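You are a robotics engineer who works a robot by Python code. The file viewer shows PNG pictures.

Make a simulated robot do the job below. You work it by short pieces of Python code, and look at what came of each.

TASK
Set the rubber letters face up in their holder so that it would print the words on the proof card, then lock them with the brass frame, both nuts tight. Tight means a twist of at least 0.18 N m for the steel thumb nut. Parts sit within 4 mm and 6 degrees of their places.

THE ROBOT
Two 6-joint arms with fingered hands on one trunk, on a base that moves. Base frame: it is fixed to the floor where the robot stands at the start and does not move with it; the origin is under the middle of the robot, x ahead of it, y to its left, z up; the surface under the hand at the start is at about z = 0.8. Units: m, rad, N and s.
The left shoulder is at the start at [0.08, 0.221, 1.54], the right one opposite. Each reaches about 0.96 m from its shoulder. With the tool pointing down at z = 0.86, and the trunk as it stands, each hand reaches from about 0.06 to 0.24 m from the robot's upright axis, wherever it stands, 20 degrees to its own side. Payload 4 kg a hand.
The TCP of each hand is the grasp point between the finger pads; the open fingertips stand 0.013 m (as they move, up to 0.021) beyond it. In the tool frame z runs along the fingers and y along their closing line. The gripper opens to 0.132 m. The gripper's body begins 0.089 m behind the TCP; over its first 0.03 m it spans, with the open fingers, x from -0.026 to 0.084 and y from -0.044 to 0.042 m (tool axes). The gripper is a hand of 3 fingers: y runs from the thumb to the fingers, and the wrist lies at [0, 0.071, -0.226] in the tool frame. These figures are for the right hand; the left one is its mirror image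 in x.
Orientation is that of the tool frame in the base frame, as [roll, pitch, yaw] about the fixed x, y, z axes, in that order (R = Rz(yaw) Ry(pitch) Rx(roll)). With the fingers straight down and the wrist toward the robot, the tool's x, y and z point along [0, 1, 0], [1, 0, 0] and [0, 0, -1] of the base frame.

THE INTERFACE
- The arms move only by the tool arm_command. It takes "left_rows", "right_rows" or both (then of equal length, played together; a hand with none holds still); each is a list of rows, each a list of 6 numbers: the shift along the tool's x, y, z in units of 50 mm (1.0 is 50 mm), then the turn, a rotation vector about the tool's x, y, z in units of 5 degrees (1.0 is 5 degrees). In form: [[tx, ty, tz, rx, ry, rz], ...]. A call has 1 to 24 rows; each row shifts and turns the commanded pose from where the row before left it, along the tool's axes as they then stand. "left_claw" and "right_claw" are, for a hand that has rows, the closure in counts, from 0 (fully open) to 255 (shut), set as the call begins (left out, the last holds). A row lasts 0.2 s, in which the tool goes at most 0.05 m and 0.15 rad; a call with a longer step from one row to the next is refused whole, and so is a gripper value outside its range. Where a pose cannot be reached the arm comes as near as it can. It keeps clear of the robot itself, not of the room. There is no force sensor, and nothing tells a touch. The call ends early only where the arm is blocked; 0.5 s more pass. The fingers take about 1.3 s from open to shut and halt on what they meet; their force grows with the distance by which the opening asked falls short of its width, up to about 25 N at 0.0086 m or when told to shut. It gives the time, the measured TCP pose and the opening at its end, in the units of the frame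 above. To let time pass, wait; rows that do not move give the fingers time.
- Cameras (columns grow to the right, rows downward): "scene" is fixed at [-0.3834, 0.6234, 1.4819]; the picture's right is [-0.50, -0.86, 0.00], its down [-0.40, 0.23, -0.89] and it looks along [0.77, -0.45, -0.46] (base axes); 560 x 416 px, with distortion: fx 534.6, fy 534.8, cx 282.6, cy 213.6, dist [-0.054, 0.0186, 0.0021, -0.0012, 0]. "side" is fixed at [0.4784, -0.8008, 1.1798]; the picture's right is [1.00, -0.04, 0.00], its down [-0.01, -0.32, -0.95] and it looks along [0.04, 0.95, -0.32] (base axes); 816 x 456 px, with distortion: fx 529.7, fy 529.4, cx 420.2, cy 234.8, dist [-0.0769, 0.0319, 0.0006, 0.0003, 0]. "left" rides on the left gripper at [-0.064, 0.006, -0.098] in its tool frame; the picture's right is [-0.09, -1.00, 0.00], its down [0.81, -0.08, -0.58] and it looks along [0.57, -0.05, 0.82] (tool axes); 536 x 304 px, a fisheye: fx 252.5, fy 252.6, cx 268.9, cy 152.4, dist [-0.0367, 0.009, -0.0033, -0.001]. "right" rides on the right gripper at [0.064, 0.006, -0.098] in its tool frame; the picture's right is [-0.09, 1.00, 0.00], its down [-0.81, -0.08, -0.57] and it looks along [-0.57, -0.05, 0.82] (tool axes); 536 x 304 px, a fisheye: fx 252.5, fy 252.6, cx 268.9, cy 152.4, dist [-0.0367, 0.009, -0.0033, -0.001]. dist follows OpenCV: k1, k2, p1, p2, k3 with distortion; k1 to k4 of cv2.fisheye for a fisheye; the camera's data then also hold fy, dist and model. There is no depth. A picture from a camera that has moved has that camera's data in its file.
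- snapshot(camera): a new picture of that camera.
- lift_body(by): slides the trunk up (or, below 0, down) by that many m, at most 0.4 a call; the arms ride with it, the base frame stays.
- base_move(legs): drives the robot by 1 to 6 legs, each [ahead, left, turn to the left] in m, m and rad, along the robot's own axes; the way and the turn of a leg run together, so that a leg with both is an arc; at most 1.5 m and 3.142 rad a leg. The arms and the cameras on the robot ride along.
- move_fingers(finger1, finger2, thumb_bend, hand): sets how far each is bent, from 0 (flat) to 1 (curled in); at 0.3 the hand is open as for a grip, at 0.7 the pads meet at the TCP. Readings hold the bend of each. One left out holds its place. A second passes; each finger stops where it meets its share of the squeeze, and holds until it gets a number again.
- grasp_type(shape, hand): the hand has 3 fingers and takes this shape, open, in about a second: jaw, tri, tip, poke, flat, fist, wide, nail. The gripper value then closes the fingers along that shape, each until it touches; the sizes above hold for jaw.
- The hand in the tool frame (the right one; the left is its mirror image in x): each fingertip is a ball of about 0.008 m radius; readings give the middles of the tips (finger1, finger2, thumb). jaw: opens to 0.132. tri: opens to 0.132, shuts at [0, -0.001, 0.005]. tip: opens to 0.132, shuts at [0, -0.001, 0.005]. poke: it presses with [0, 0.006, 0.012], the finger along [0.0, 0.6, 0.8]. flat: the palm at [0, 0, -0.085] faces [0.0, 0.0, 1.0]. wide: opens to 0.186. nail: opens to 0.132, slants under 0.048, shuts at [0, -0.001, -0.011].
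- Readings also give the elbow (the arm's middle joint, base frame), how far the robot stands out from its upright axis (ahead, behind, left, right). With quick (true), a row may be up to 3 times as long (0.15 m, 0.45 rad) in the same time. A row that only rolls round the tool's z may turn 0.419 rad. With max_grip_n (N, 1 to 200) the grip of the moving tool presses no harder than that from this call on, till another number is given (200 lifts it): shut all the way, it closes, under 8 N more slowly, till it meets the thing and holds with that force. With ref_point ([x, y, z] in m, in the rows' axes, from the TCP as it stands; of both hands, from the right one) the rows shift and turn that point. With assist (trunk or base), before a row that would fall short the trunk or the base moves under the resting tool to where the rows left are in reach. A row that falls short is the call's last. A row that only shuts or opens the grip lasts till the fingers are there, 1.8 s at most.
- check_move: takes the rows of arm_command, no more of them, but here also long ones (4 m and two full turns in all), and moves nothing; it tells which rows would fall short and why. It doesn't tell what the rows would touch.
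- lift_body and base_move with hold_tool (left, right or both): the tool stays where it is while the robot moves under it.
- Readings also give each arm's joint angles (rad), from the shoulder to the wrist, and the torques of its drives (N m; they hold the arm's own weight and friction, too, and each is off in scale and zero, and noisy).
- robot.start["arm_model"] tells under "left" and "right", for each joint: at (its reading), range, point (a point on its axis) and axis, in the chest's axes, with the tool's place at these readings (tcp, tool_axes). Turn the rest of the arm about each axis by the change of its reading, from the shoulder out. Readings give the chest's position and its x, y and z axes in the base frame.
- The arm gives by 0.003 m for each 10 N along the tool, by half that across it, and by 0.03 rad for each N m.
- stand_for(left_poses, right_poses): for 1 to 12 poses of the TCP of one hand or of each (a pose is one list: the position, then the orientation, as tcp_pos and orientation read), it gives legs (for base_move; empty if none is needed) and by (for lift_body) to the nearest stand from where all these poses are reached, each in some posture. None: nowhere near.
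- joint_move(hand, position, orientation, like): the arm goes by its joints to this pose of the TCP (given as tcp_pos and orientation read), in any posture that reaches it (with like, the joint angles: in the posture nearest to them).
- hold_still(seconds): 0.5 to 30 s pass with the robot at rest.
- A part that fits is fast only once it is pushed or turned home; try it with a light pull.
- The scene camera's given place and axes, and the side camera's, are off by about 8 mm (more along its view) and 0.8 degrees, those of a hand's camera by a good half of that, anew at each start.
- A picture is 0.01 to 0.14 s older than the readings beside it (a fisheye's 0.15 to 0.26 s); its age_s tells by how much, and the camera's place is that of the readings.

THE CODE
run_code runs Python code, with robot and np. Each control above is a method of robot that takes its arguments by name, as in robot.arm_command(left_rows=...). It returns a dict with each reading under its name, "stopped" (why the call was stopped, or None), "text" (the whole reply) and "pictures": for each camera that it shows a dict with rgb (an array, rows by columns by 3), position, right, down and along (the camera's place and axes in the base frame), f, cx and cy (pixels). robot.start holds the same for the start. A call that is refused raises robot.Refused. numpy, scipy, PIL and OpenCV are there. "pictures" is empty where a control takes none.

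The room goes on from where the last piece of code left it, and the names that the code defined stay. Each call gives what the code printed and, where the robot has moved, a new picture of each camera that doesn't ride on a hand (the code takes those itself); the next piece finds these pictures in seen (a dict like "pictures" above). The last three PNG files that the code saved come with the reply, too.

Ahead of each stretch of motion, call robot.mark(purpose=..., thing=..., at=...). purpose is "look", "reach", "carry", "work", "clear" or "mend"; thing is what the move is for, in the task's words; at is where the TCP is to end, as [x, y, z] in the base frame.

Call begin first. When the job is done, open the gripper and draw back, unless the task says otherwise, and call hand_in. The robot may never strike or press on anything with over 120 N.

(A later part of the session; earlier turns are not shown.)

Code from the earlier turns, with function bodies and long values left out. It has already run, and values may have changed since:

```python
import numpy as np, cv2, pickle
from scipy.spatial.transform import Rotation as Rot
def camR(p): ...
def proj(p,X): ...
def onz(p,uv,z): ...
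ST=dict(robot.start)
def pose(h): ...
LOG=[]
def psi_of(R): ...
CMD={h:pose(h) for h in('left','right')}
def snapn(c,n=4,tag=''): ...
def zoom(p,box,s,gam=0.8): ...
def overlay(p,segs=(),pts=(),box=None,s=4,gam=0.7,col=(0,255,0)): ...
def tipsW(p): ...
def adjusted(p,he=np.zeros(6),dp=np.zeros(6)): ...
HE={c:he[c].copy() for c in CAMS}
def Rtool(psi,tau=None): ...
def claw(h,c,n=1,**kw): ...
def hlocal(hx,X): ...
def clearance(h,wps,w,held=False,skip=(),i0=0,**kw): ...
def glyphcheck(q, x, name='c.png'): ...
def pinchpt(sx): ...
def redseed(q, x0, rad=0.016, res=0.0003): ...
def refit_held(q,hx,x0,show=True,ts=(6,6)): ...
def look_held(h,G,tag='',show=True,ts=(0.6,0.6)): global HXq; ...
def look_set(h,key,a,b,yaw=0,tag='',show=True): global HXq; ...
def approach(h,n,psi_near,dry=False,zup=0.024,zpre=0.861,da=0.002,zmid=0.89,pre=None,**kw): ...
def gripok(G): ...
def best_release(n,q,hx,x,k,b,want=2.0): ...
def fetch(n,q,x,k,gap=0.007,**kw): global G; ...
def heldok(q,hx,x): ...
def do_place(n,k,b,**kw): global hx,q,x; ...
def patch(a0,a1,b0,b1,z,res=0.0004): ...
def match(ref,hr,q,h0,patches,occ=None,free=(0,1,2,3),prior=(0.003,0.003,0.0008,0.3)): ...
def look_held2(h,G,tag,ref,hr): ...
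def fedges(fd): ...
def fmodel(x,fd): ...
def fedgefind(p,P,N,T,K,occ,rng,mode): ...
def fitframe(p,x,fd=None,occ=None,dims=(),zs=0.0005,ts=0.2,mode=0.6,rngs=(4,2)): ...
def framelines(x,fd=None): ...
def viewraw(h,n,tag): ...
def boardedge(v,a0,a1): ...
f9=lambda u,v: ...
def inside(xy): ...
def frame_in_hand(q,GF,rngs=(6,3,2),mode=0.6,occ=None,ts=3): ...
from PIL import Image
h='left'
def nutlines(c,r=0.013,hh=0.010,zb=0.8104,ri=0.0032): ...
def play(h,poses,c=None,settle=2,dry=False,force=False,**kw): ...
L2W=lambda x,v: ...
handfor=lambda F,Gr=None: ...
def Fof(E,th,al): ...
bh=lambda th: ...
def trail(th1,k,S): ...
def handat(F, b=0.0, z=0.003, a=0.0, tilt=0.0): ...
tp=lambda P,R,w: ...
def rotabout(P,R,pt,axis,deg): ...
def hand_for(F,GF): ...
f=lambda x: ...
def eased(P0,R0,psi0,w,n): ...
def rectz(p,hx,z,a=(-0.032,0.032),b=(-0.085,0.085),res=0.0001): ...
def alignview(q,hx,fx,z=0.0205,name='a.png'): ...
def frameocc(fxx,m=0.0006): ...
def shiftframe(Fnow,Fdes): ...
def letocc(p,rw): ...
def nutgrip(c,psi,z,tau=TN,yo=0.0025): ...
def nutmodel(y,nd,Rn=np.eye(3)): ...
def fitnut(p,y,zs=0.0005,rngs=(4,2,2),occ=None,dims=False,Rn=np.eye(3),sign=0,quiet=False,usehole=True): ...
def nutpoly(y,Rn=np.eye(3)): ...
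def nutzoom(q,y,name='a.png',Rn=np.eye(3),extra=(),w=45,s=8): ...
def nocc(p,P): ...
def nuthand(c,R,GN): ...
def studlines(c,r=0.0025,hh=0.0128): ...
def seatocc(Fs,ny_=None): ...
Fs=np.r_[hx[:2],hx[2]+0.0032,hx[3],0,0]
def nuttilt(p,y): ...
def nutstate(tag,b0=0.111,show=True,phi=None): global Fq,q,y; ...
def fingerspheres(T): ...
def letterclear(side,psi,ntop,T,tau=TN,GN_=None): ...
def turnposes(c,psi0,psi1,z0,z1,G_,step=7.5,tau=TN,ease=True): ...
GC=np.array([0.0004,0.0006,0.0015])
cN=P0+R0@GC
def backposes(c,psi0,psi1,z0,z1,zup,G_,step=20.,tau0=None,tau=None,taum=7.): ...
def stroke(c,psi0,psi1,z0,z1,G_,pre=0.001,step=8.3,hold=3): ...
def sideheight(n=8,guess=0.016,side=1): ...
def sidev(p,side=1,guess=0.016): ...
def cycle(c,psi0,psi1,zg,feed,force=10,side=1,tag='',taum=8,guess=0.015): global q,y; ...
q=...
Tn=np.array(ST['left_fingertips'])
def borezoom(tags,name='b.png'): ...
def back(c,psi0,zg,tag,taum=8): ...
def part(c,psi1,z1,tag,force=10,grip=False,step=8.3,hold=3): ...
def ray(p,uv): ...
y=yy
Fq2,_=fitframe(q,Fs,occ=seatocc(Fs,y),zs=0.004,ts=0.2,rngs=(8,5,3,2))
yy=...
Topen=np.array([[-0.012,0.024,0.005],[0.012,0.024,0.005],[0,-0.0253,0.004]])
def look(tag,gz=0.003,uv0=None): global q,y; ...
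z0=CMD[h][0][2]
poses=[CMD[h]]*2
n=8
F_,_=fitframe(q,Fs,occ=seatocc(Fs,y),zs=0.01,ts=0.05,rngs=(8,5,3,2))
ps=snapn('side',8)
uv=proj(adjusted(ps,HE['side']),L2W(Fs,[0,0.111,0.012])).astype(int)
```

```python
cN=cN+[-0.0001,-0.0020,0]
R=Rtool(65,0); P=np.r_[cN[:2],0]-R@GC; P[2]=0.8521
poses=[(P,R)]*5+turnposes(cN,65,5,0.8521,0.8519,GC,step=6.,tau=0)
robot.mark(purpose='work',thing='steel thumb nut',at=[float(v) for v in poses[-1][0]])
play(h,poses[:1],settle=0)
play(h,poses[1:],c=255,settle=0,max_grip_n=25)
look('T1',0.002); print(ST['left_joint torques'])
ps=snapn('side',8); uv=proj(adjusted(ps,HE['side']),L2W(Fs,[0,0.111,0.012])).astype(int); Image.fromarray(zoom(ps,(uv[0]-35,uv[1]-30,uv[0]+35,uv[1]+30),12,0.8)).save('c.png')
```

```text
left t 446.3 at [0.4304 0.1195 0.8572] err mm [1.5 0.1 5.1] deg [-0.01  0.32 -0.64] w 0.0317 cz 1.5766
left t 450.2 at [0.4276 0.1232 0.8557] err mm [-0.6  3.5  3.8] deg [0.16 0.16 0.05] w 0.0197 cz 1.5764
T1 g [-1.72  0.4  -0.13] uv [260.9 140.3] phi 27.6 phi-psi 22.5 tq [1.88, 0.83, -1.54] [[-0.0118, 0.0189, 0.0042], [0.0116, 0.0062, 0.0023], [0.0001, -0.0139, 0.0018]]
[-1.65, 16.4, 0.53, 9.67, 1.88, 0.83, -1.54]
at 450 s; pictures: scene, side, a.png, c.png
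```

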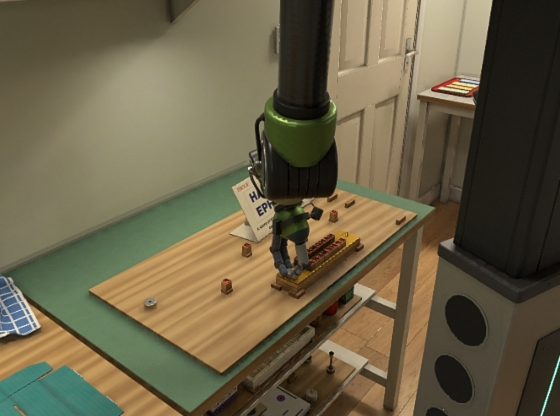

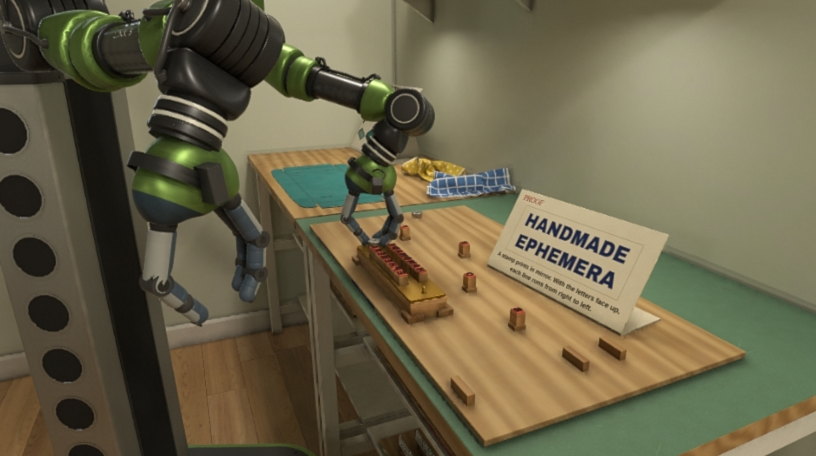

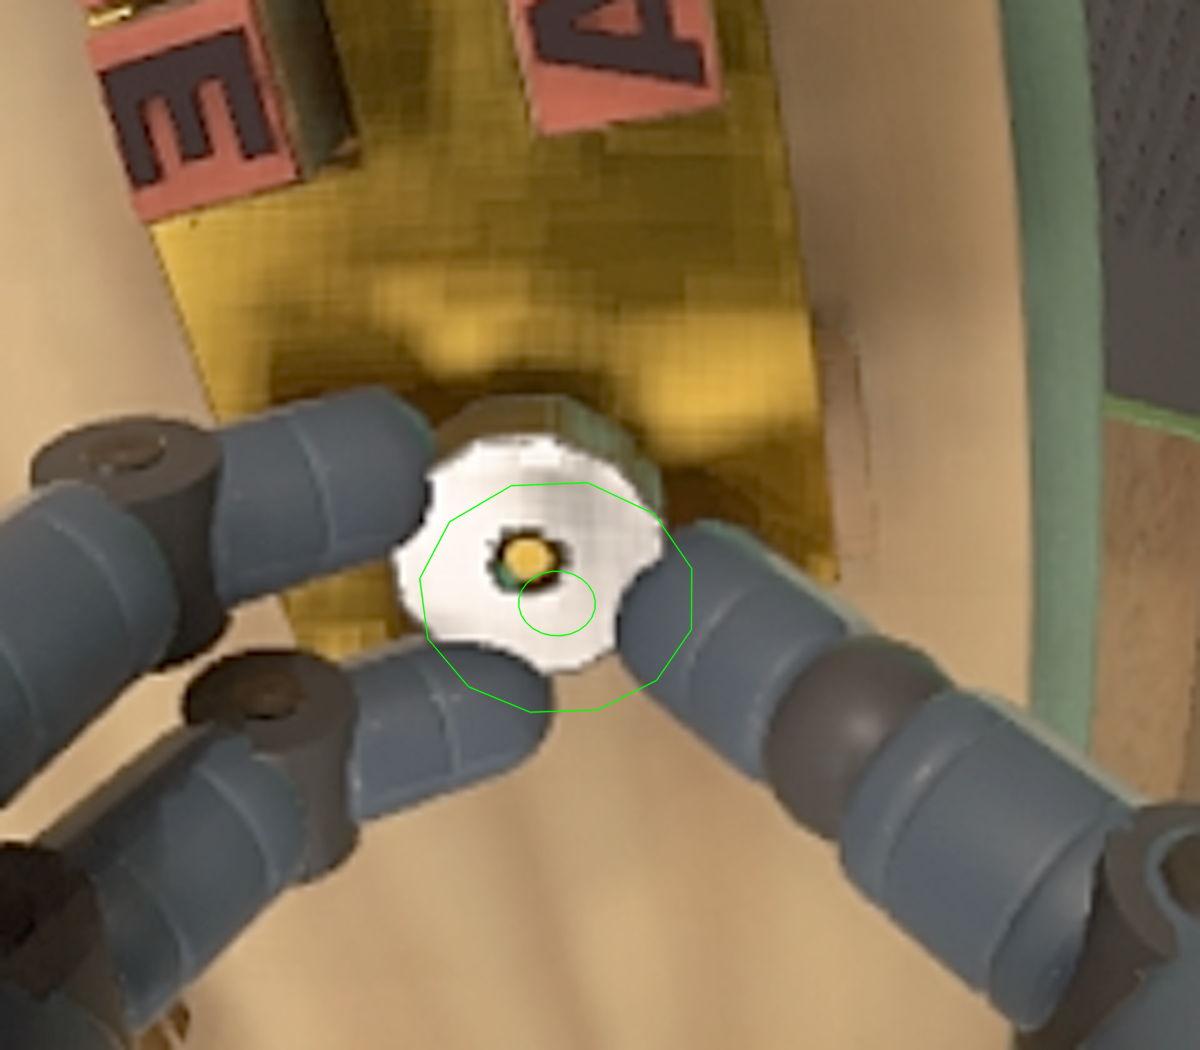

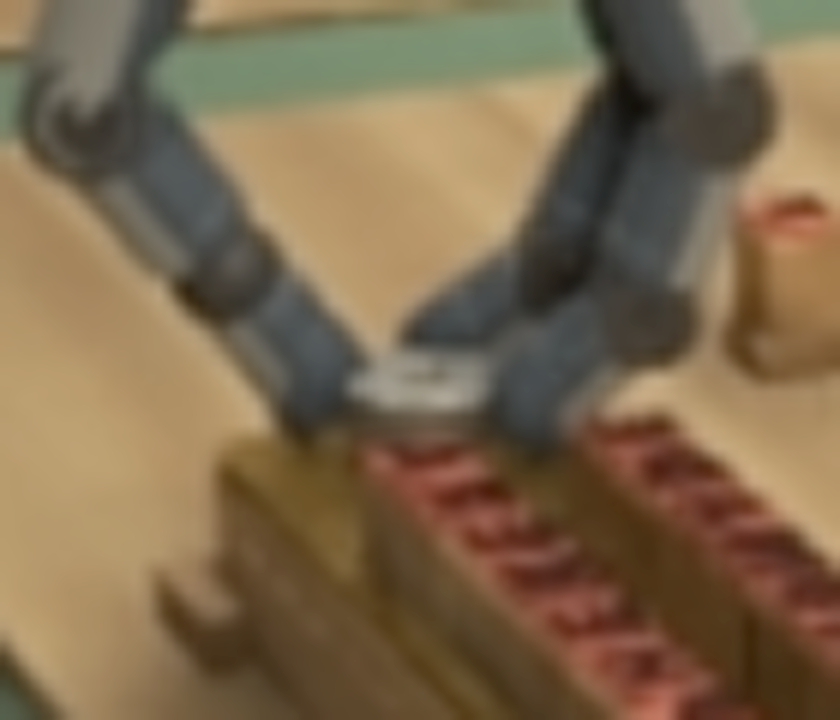

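```python
def nutat(q_,uv,zs_=(0.852,0.854,0.856)):
    for zz in zs_:
        yy=fitnut(q_,np.r_[onz(q_,uv,zz),5],zs=0.001,rngs=(3,2,2),occ=nocc); print('  ',((yy[:3]-q_['tcp'])@q_['R']*1000).round(2),'phi-psi %.1f'%((yy[3]-psi_of(q_['R']))%30),proj(q_,yy[:3]).round(2))
    return yy
y=nutat(q,[255.6,131.8]); Image.fromarray(overlay(q,nutpoly(y),box=(200,70,320,190),s=8)).save('a.png')
qp=[k for k in LOG if k['tag']=='preT1'][-1]['view']; nutat(qp,[266,138.6])
qp=[k for k in LOG if k['tag']=='turnL6a'][-1]['view']; nutat(qp,[262.4,130.1])
def jac(hh,qq=None,P=None):
    m=robot.start['arm_model'][hh]; qq=np.array(ST[hh+'_joint angles']) if qq is None else qq
    R=np.eye(3); t=np.zeros(3); ax=[]; pt=[]
    for i in range(7):
        a=np.array(m['axis'][i]); p_=np.array(m['point'][i]); ax.append(R@a); pt.append(R@p_+t)
        if np.linalg.norm(a)>0.5:
            Ri=Rot.from_rotvec(a*(qq[i]-m['at'][i])).as_matrix(); t=R@(p_-Ri@p_)+t; R=R@Ri
    tcp=R@np.array(m['tcp'])+t
    J=np.array([np.r_[np.cross(a,tcp-p_),a] for a,p_ in zip(ax,pt)]).T
    return J
JT1=jac('left'); tqT1=np.array(ST['left_joint torques']); print(JT1.round(3), tqT1, ST['left_joint angles'])
```

```text
nut [0.4312 0.1199 0.8519] phi 29.0 R 12.70 r 3.81 n 52 rms 0.27
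   [-3.61  3.32  3.74] phi-psi 24.0 [255.13 131.96]
nut [0.4313 0.1193 0.853 ] phi 2.8 R 12.70 r 3.78 n 52 rms 0.33
   [-4.24  3.36  2.72] phi-psi 27.7 [255.03 131.89]
nut [0.4313 0.119  0.8534] phi 3.6 R 12.70 r 3.78 n 51 rms 0.34
   [-4.54  3.36  2.25] phi-psi 28.5 [255.03 131.86]
nut [0.4329 0.1185 0.8563] phi 16.8 R 12.70 r 3.20 n 70 rms 0.24
   [-2.   -1.98  1.35] phi-psi 12.3 [266.16 138.48]
nut [0.433  0.1185 0.8563] phi 16.9 R 12.70 r 3.22 n 70 rms 0.24
   [-2.   -1.97  1.35] phi-psi 12.4 [266.14 138.46]
nut [0.4333 0.1184 0.857 ] phi 16.4 R 12.70 r 3.18 n 70 rms 0.24
   [-2.35 -1.88  0.72] phi-psi 11.9 [266.01 138.55]
nut [0.4307 0.1201 0.8514] phi 12.7 R 12.70 r 3.65 n 55 rms 0.15
   [-0.89 -0.17 10.67] phi-psi 19.8 [262.42 130.1 ]
nut [0.4307 0.1198 0.8519] phi 13.8 R 12.70 r 3.64 n 54 rms 0.19
   [-1.15 -0.14 10.19] phi-psi 20.9 [262.39 130.13]
nut [0.4307 0.1197 0.8521] phi 13.9 R 12.69 r 3.61 n 53 rms 0.20
   [-1.26 -0.1  10.  ] phi-psi 20.9 [262.32 130.13]
[[ 0.157  0.664  0.     0.323 -0.082  0.206 -0.008]
 [ 0.292 -0.277  0.    -0.135 -0.22  -0.087  0.09 ]
 [ 0.001  0.331 -0.     0.258  0.031 -0.062  0.   ]
 [-0.003 -0.384  0.    -0.384 -0.893 -0.29   0.64 ]
 [-0.002 -0.923  0.    -0.923  0.37  -0.908  0.051]
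 [ 1.    -0.003  0.    -0.003  0.257  0.302  0.767]] [-1.65 16.4   0.53  9.67  1.88  0.83 -1.54] [-0.394, 0.094, 0.0, 1.215, 0.321, -1.934, 0.497]
at 450 s; pictures: a.png
```

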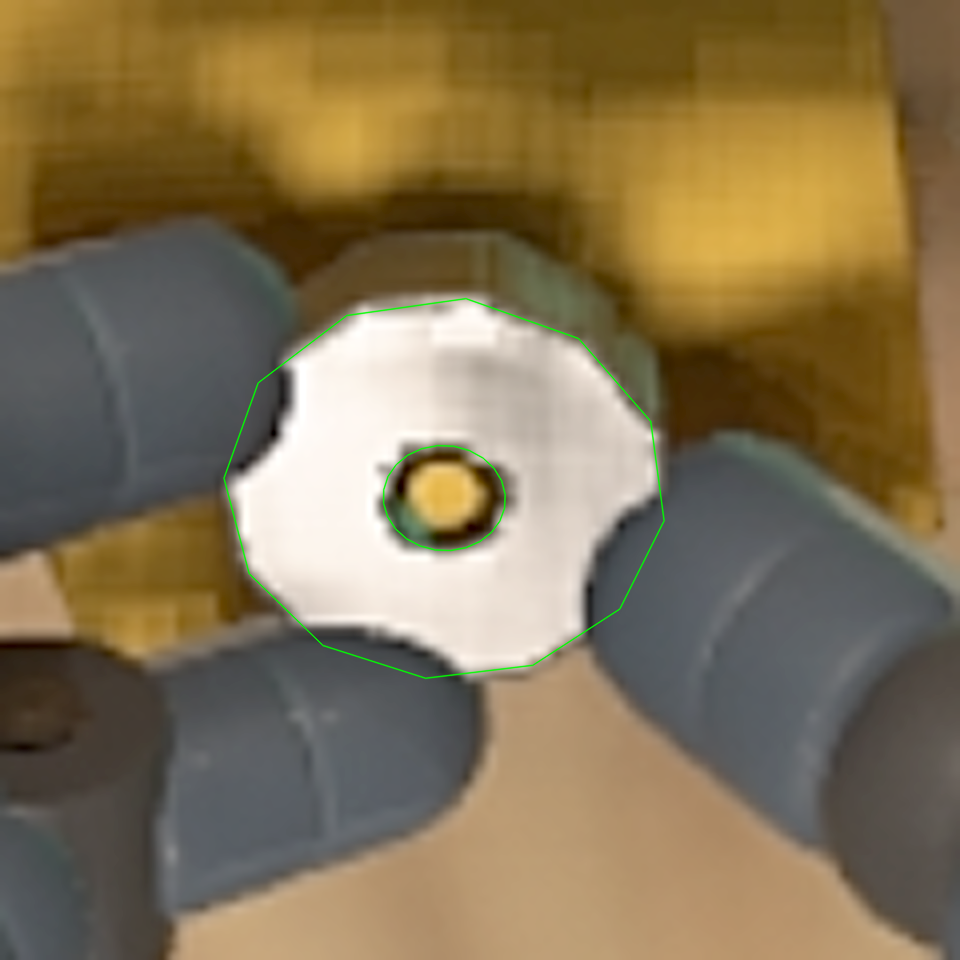

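```python
robot.mark(purpose='reach',thing='steel thumb nut',at=[float(v) for v in CMD[h][0]])
claw(h,194,1); tqF=np.array(ST['left_joint torques']); print(tqF, ST['left_tcp_pos'], psi_of(pose(h)[1]))
idx=[0,1,3,4,5,6]; dt=(tqT1-tqF)[idx]; Jm=JT1[:,idx][[0,1,2,5]].T; w_=1/np.array([0.6,0.8,0.6,0.2,0.2,0.1])
print('wrench',np.linalg.lstsq(Jm*w_[:,None],dt*w_,rcond=None)[0].round(2),dt)
poses=turnposes(cN,5,62,CMD[h][0][2],0.8521,GC,step=14,tau=0)
play(h,poses,settle=1,quick=True)
look('preT2',0.002); tq0=np.array(ST['left_joint torques']); print(tq0)
```

```text
claw 194 t 451.8 w 0.0285 [[-0.0115, 0.0216, 0.0036], [0.0121, 0.0176, 0.0032], [-0.0002, -0.0172, 0.0016]] [0.63, 0.65, 0.63] None
[ 1.04 13.01  0.58  7.53 -0.12  0.   -0.42] [0.4294, 0.12, 0.8552] 4.709923535125079
wrench [ 0.88 -9.5   1.42 -0.31] [-2.69  3.39  2.14  2.    0.83 -1.12]
left t 454.1 at [0.425  0.1184 0.8573] err mm [-3.8 -1.   5.2] deg [-0.25  0.92 -1.42] w 0.0343 cz 1.5775
preT2 g [-0.49 -4.47  2.8 ] uv [271.19 139.97] phi 25.4 phi-psi 24.8 tq [-1.34, 2.53, -0.97] [[-0.0117, 0.0229, 0.0045], [0.012, 0.0239, 0.0047], [-0.0001, -0.0296, 0.005]]
[ 4.52 15.75  0.02  9.72 -1.34  2.53 -0.97]
at 454 s; pictures: scene, side, a.png
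```

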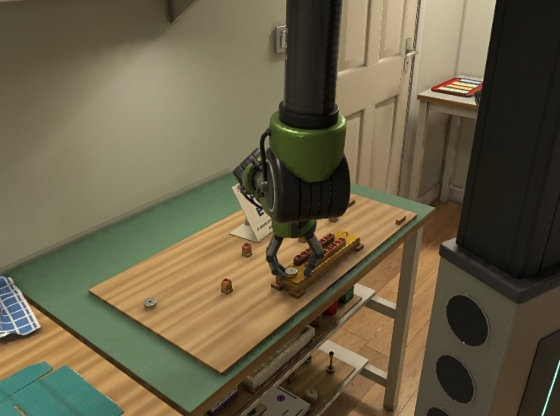

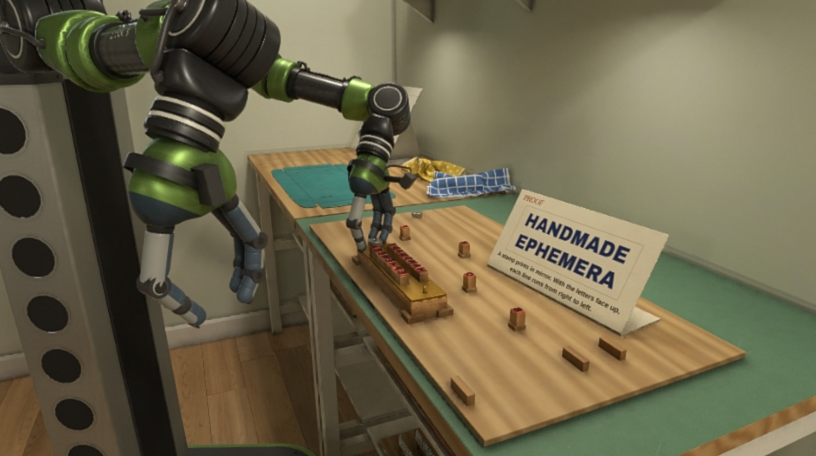

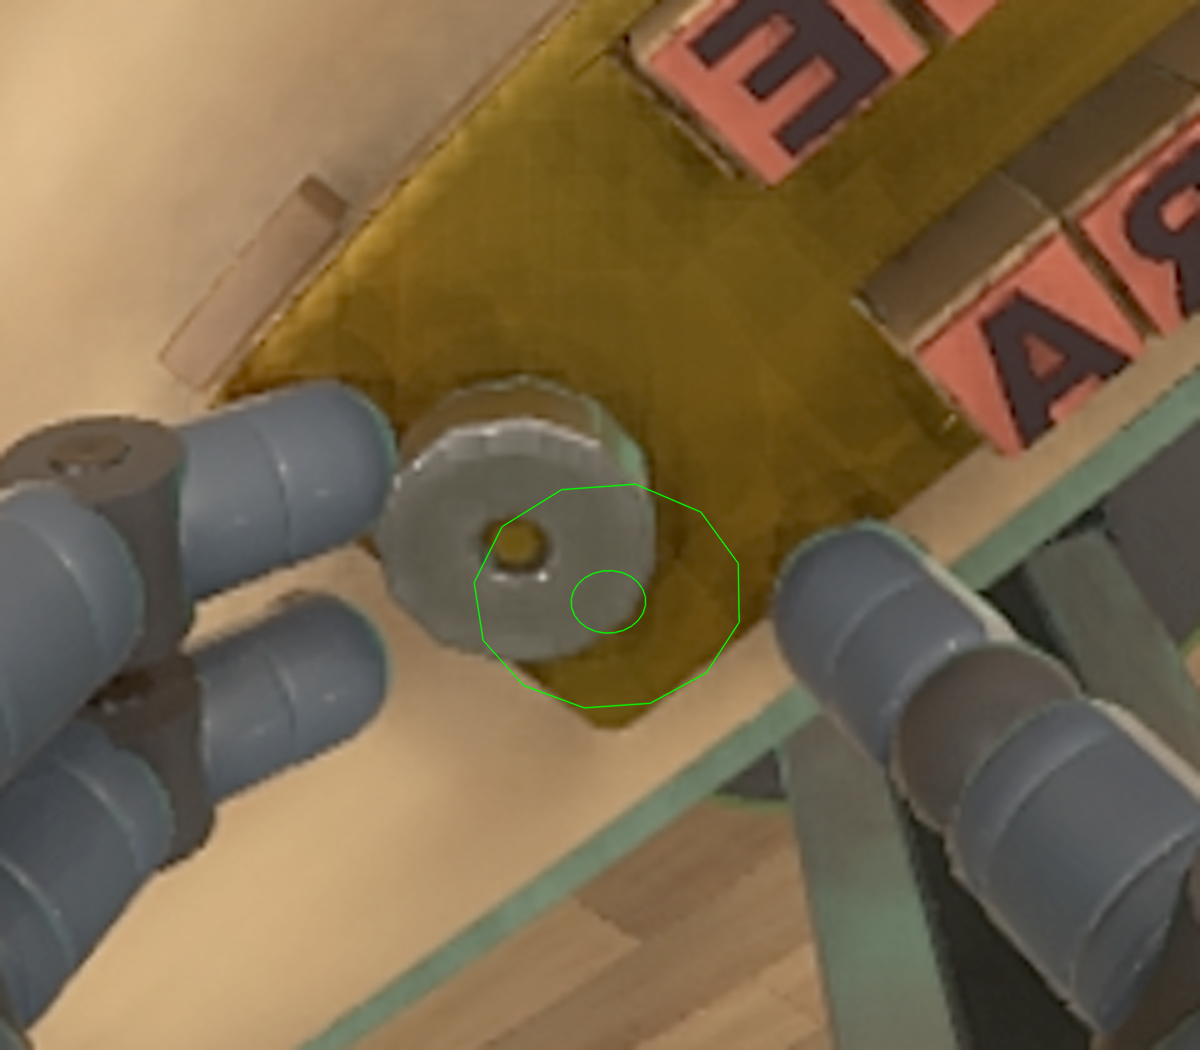

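```python
y=nutat(q,[253,129.5]); Image.fromarray(overlay(q,nutpoly(y),box=(200,70,320,190),s=8)).save('a.png')
ps=snapn('side',8); uv=proj(adjusted(ps,HE['side']),L2W(Fs,[0,0.111,0.012])).astype(int); Image.fromarray(zoom(ps,(uv[0]-35,uv[1]-30,uv[0]+35,uv[1]+30),12,0.8)).save('c.png')
pc=snapn('scene',8); uv=proj(adjusted(pc,HE['scene']),L2W(Fs,[0,0.111,0.012])).astype(int); Image.fromarray(zoom(pc,(uv[0]-35,uv[1]-30,uv[0]+35,uv[1]+30),12,0.8)).save('b.png')
print((hlocal(Fs,tipsW(q))*1000).round(1))
```

```text
nut [0.4331 0.1189 0.8562] phi 26.8 R 12.70 r 3.21 n 67 rms 0.31
   [-6.85  4.44  1.01] phi-psi 26.2 [252.84 128.66]
nut [0.433 0.119 0.856] phi 0.9 R 12.70 r 3.22 n 69 rms 0.33
   [-6.67  4.45  1.19] phi-psi 0.3 [252.83 128.78]
nut [0.4333 0.1188 0.8567] phi 30.0 R 12.70 r 3.19 n 67 rms 0.23
   [-7.07  4.48  0.43] phi-psi 29.4 [252.73 128.86]
[[-40.2 153.8  14.3]
 [-33.1  76.7   6.3]
 [-61.2  75.   11.2]]
at 454 s; pictures: a.png, c.png, b.png
```

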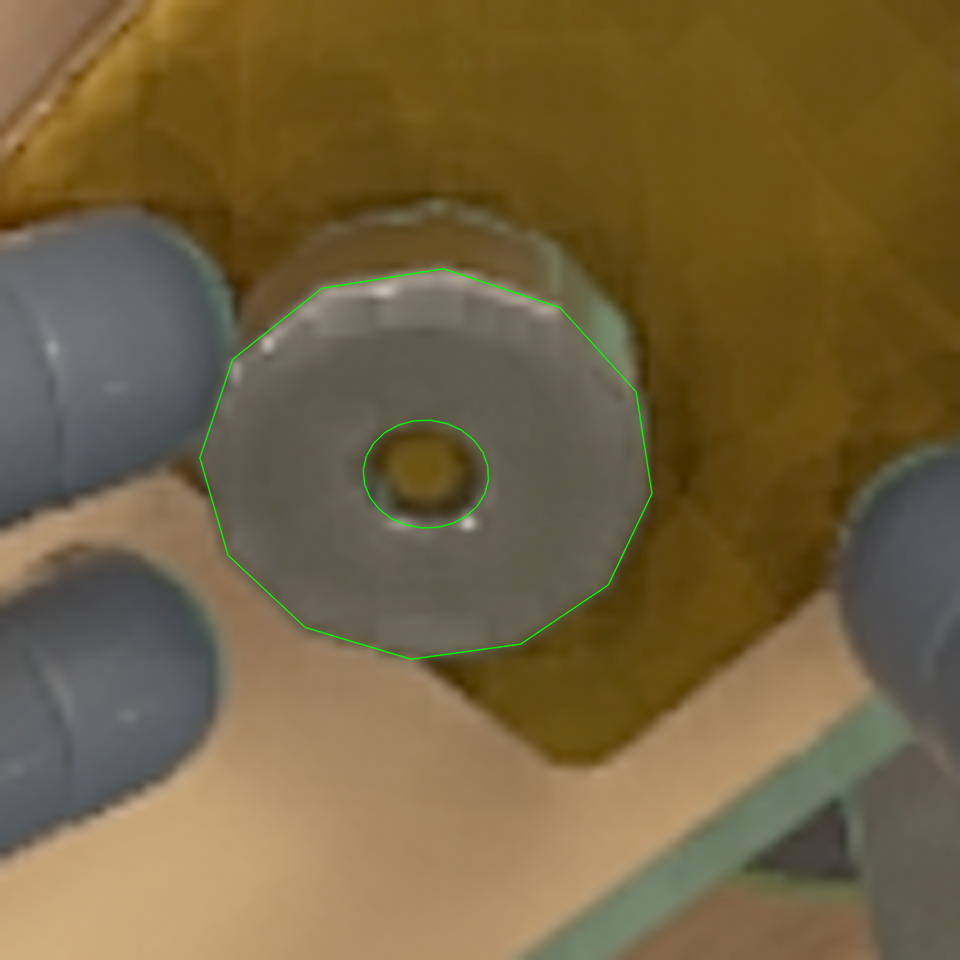

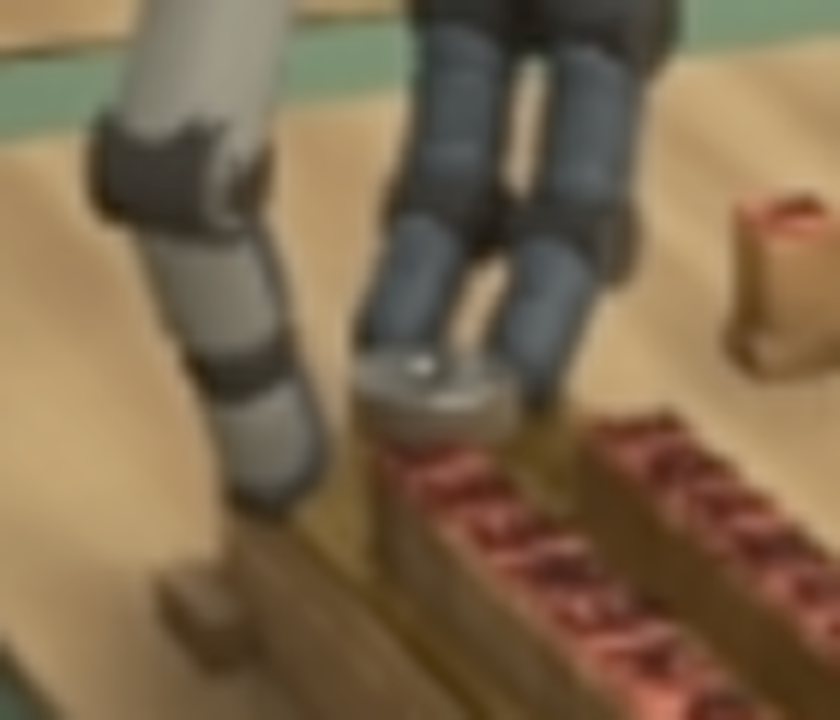

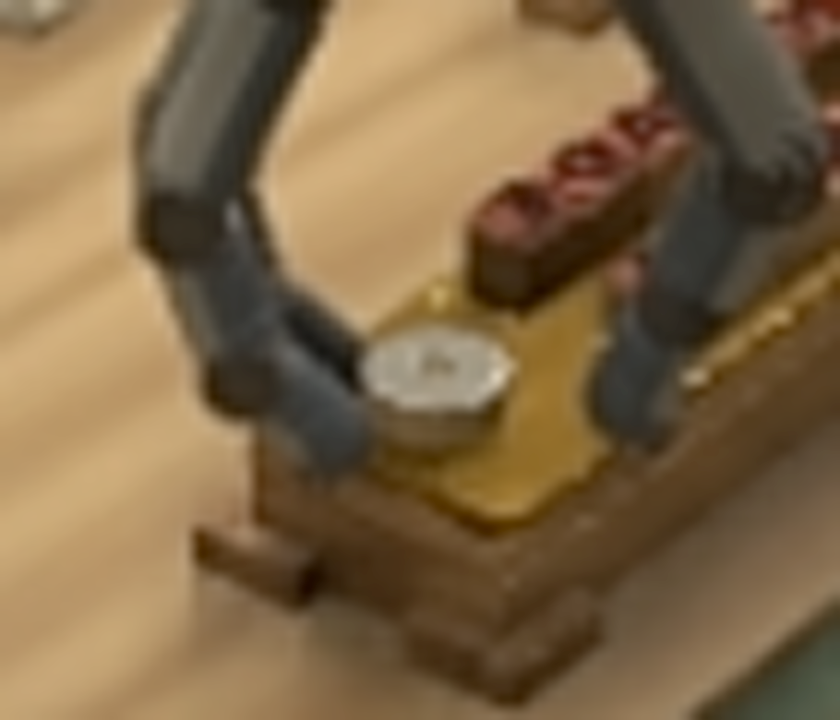

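```python
R=CMD[h][1]; P=CMD[h][0].copy()
robot.mark(purpose='mend',thing='steel thumb nut',at=[float(P[0]),float(P[1]),0.8548])
play(h,[(np.r_[P[:2],0.8545],R),(np.r_[P[:2],0.8560],R),(np.r_[P[:2],0.8560],R),(np.r_[P[:2],0.8548],R)],settle=1)
look('preT3',0.002); tq0=np.array(ST['left_joint torques']); print(tq0)
ps=snapn('side',8); uv=proj(adjusted(ps,HE['side']),L2W(Fs,[0,0.111,0.012])).astype(int); Image.fromarray(zoom(ps,(uv[0]-35,uv[1]-30,uv[0]+35,uv[1]+30),12,0.8)).save('c.png')
```

```text
left t 455.7 at [0.4239 0.1162 0.8583] err mm [-4.9 -3.2  3.5] deg [-0.36  0.98 -0.85] w 0.0328 cz 1.5767
preT3 g [ 3.42 -0.98  2.32] uv [263.07 146.88] phi 23.8 phi-psi 22.7 tq [-2.95, 2.35, -0.74] [[-0.0112, 0.0261, 0.0058], [0.012, 0.0239, 0.0047], [0.0003, -0.0276, 0.0047]]
[ 6.49 14.85  0.1   9.58 -2.95  2.35 -0.74]
at 456 s; pictures: scene, side, a.png, c.png
```

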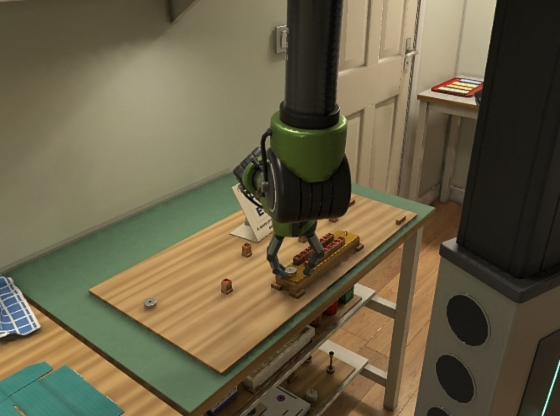

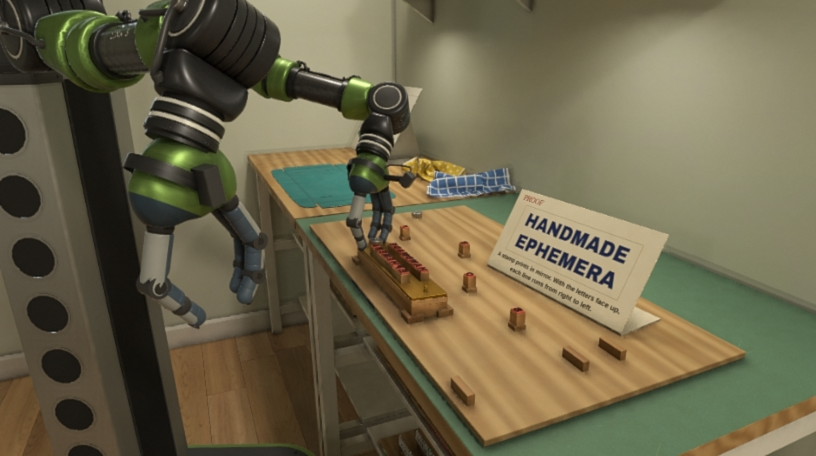

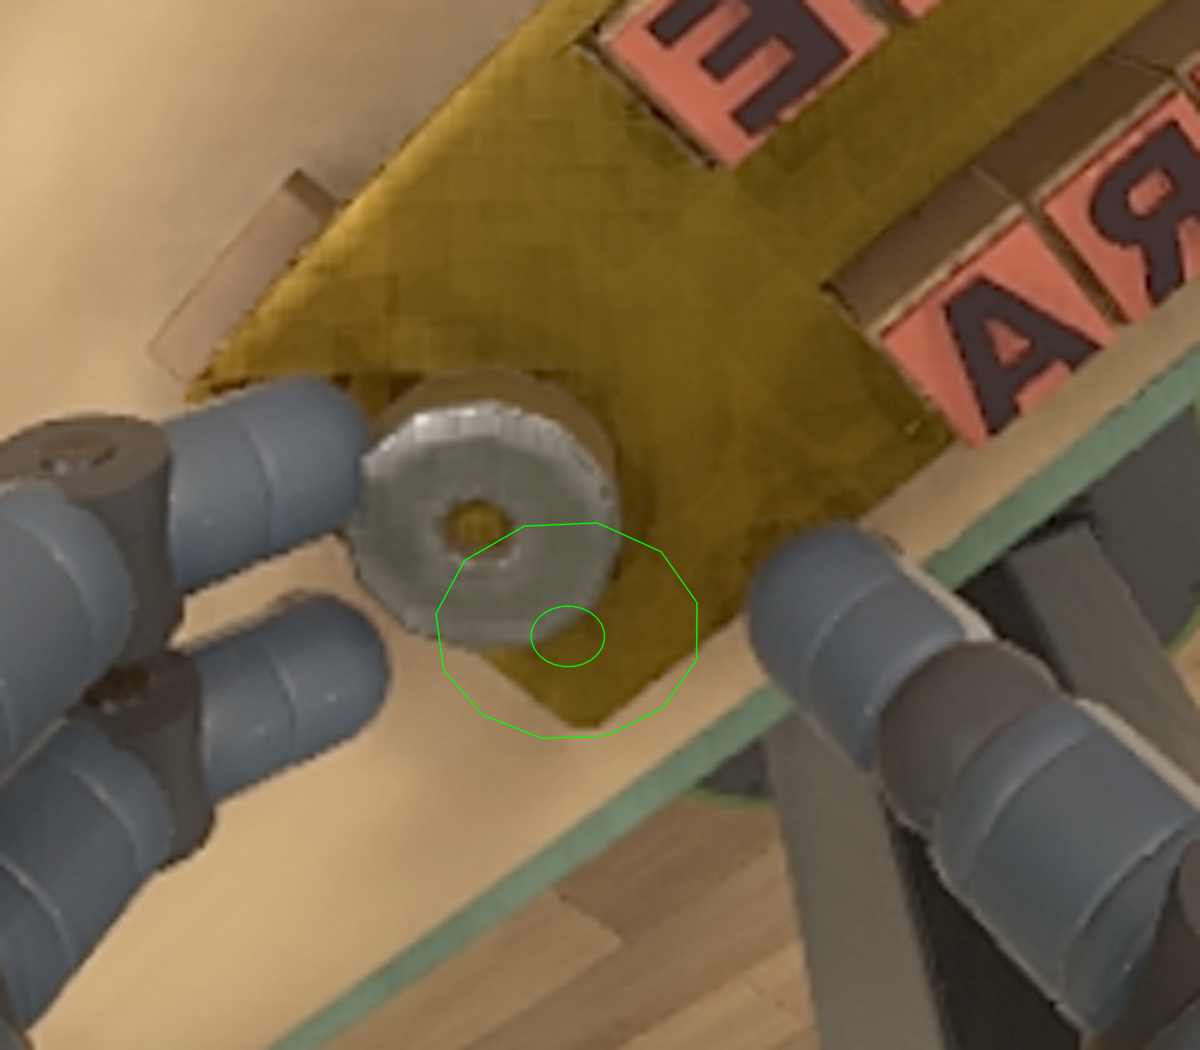

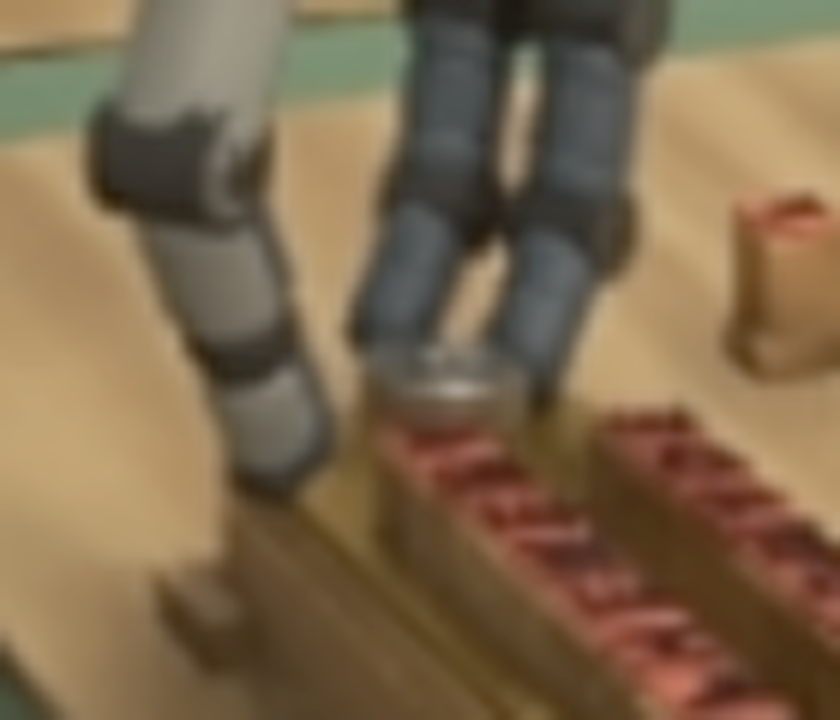

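```python
R=CMD[h][1]; P=CMD[h][0].copy(); a_=np.array([np.cos(np.radians(21.45)),np.sin(np.radians(21.45))])
Pu=P[:2]-0.0075*a_
robot.mark(purpose='mend',thing='steel thumb nut',at=[float(Pu[0]),float(Pu[1]),0.853])
play(h,[(np.r_[P[:2]-0.002*a_,0.8535],R),(np.r_[P[:2]-0.005*a_,0.8528],R),(np.r_[Pu,0.8528],R),(np.r_[Pu,0.8528],R)],c=180,settle=0)
print(ST['left_joint torques'],ST['left_fingertips'])
q=viewraw(h,4,'unhook'); Image.fromarray(overlay(q,box=(150,20,390,230),s=5)).save('a.png')
ps=snapn('side',8); uv=proj(adjusted(ps,HE['side']),L2W(Fs,[0,0.111,0.012])).astype(int); Image.fromarray(zoom(ps,(uv[0]-35,uv[1]-30,uv[0]+35,uv[1]+30),12,0.8)).save('c.png')
```

```text
left t 457.2 at [0.4213 0.1164 0.8577] err mm [-0.6 -0.3  4.9] deg [ 0.01  0.58 -0.74] w 0.0382 cz 1.5761
[4.22, 11.08, 0.12, 8.98, -1.27, 0.9, -0.5] [[-0.0124, 0.0286, 0.0049], [0.012, 0.0271, 0.0052], [-0.0005, -0.0249, 0.0028]]
at 457 s; pictures: scene, side, a.png, c.png
```

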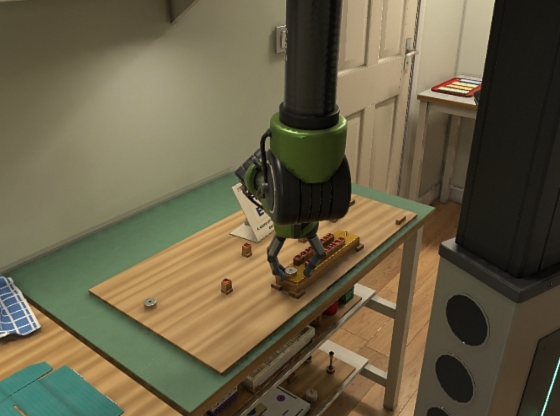

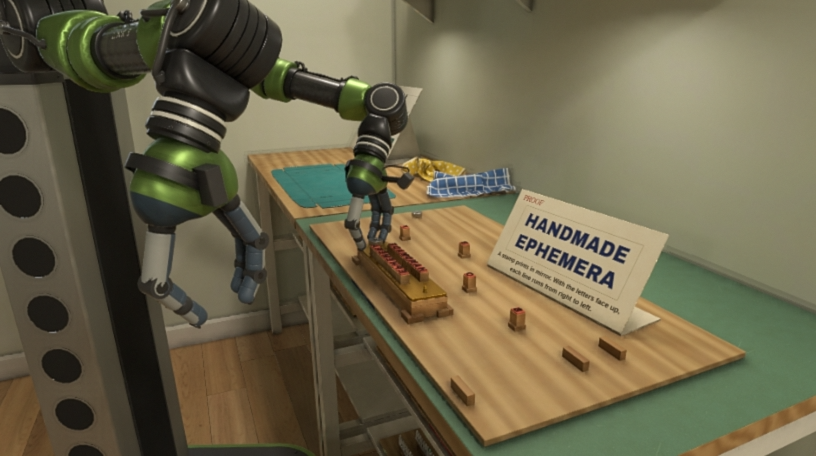

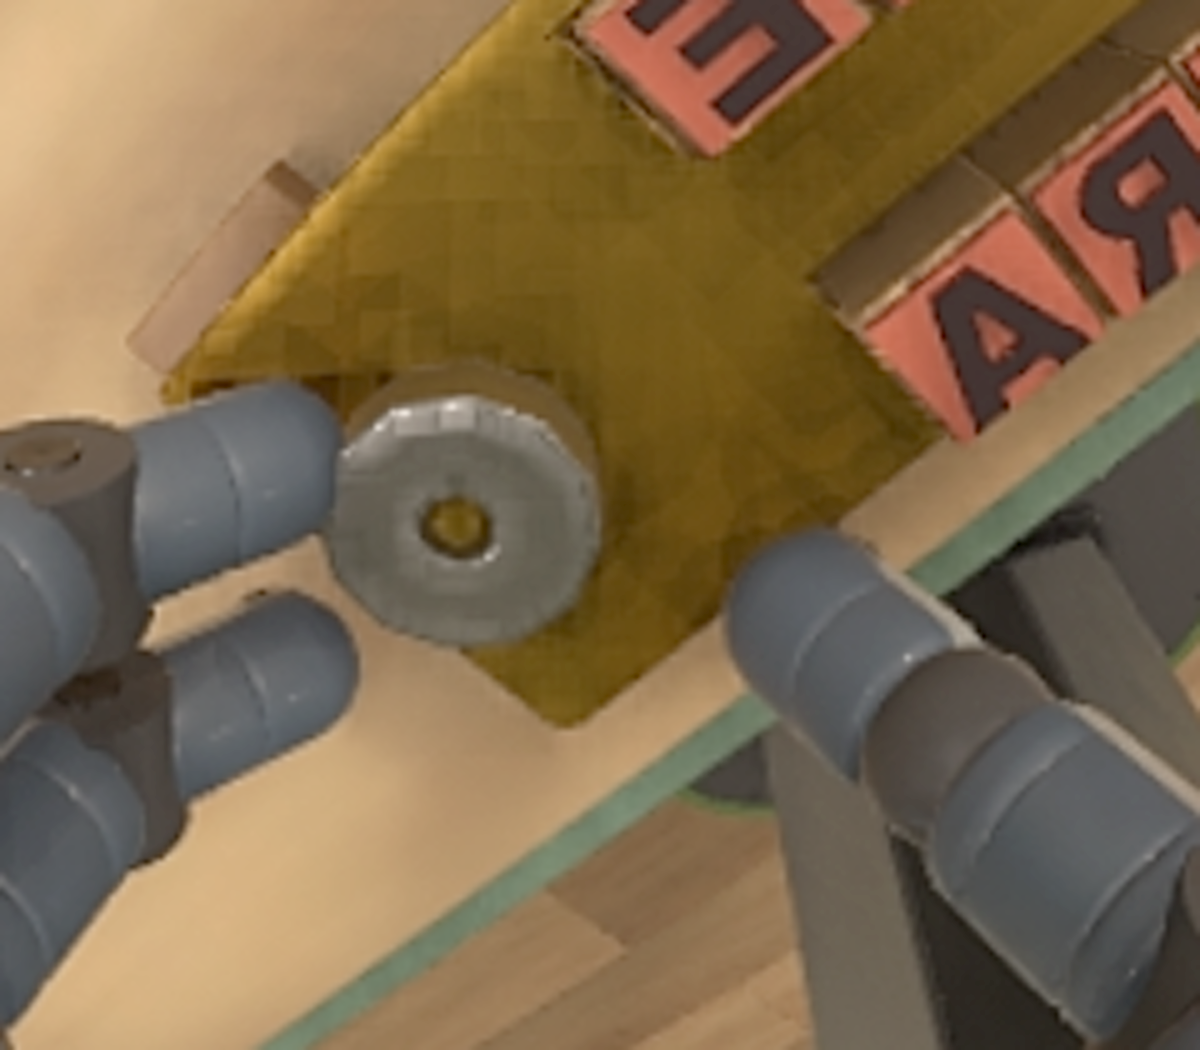

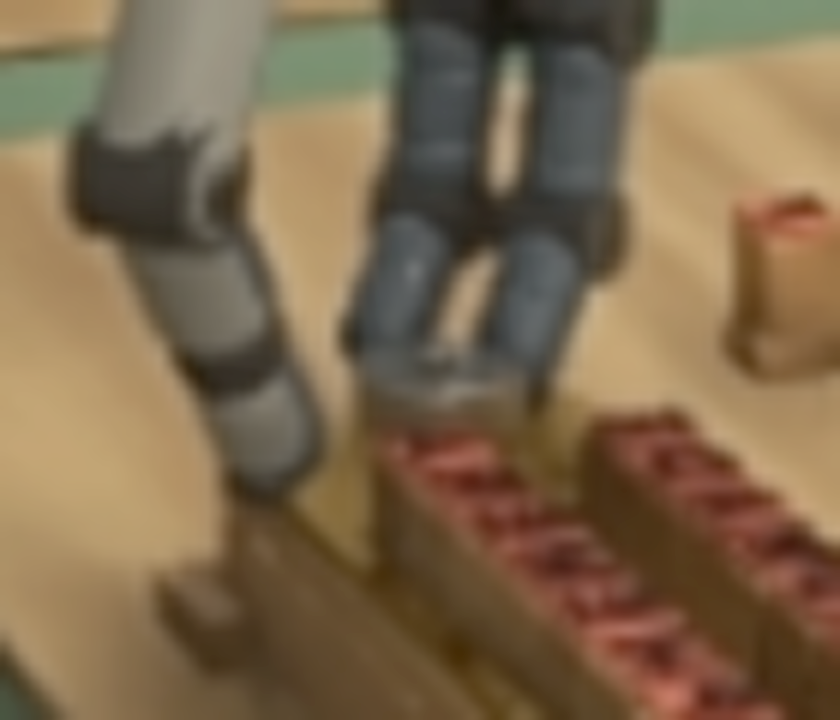

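```python
sides=[k for k in LOG if k['cam']=='side' and 'avg' in k]; print([(k['i']) for k in sides[-12:]], [(k['i'],k['tag']) for k in LOG[-25:] if k['tag']])
iT=[k for k in LOG if k['tag']=='preT1'][-1]['i']; p0=[k for k in sides if k['i']>iT][0]
ps=snapn('side',16)
b=(340,215,470,335)
Image.fromarray(np.hstack([zoom(p0,b,7,0.7),zoom(ps,b,7,0.7)])).save('a.png')
pc=snapn('scene',16); sc=[k for k in LOG if k['cam']=='scene' and 'avg' in k]; print([k['i'] for k in sc[-6:]])
b=(265,225,375,305)
Image.fromarray(np.hstack([zoom(sc[-2],b,8,0.7),zoom(pc,b,8,0.7)])).save('b.png')
Image.fromarray(overlay(q,box=(250,90,370,190),s=10,gam=0.7)).save('c.png')
```

```text
[218, 225, 229, 232, 234, 237, 240, 242, 244, 246, 249, 251] [(227, 'backL3'), (228, 'turnL3'), (230, 'backL4'), (231, 'turnL4'), (233, 'resume'), (235, 'backL5'), (236, 'turnL5'), (238, 'backL6'), (239, 'turnL6a'), (241, 'preT1'), (243, 'T1'), (245, 'preT2'), (248, 'preT3'), (250, 'unhook')]
[208, 211, 217, 226, 247, 253]
at 457 s; pictures: a.png, b.png, c.png
```

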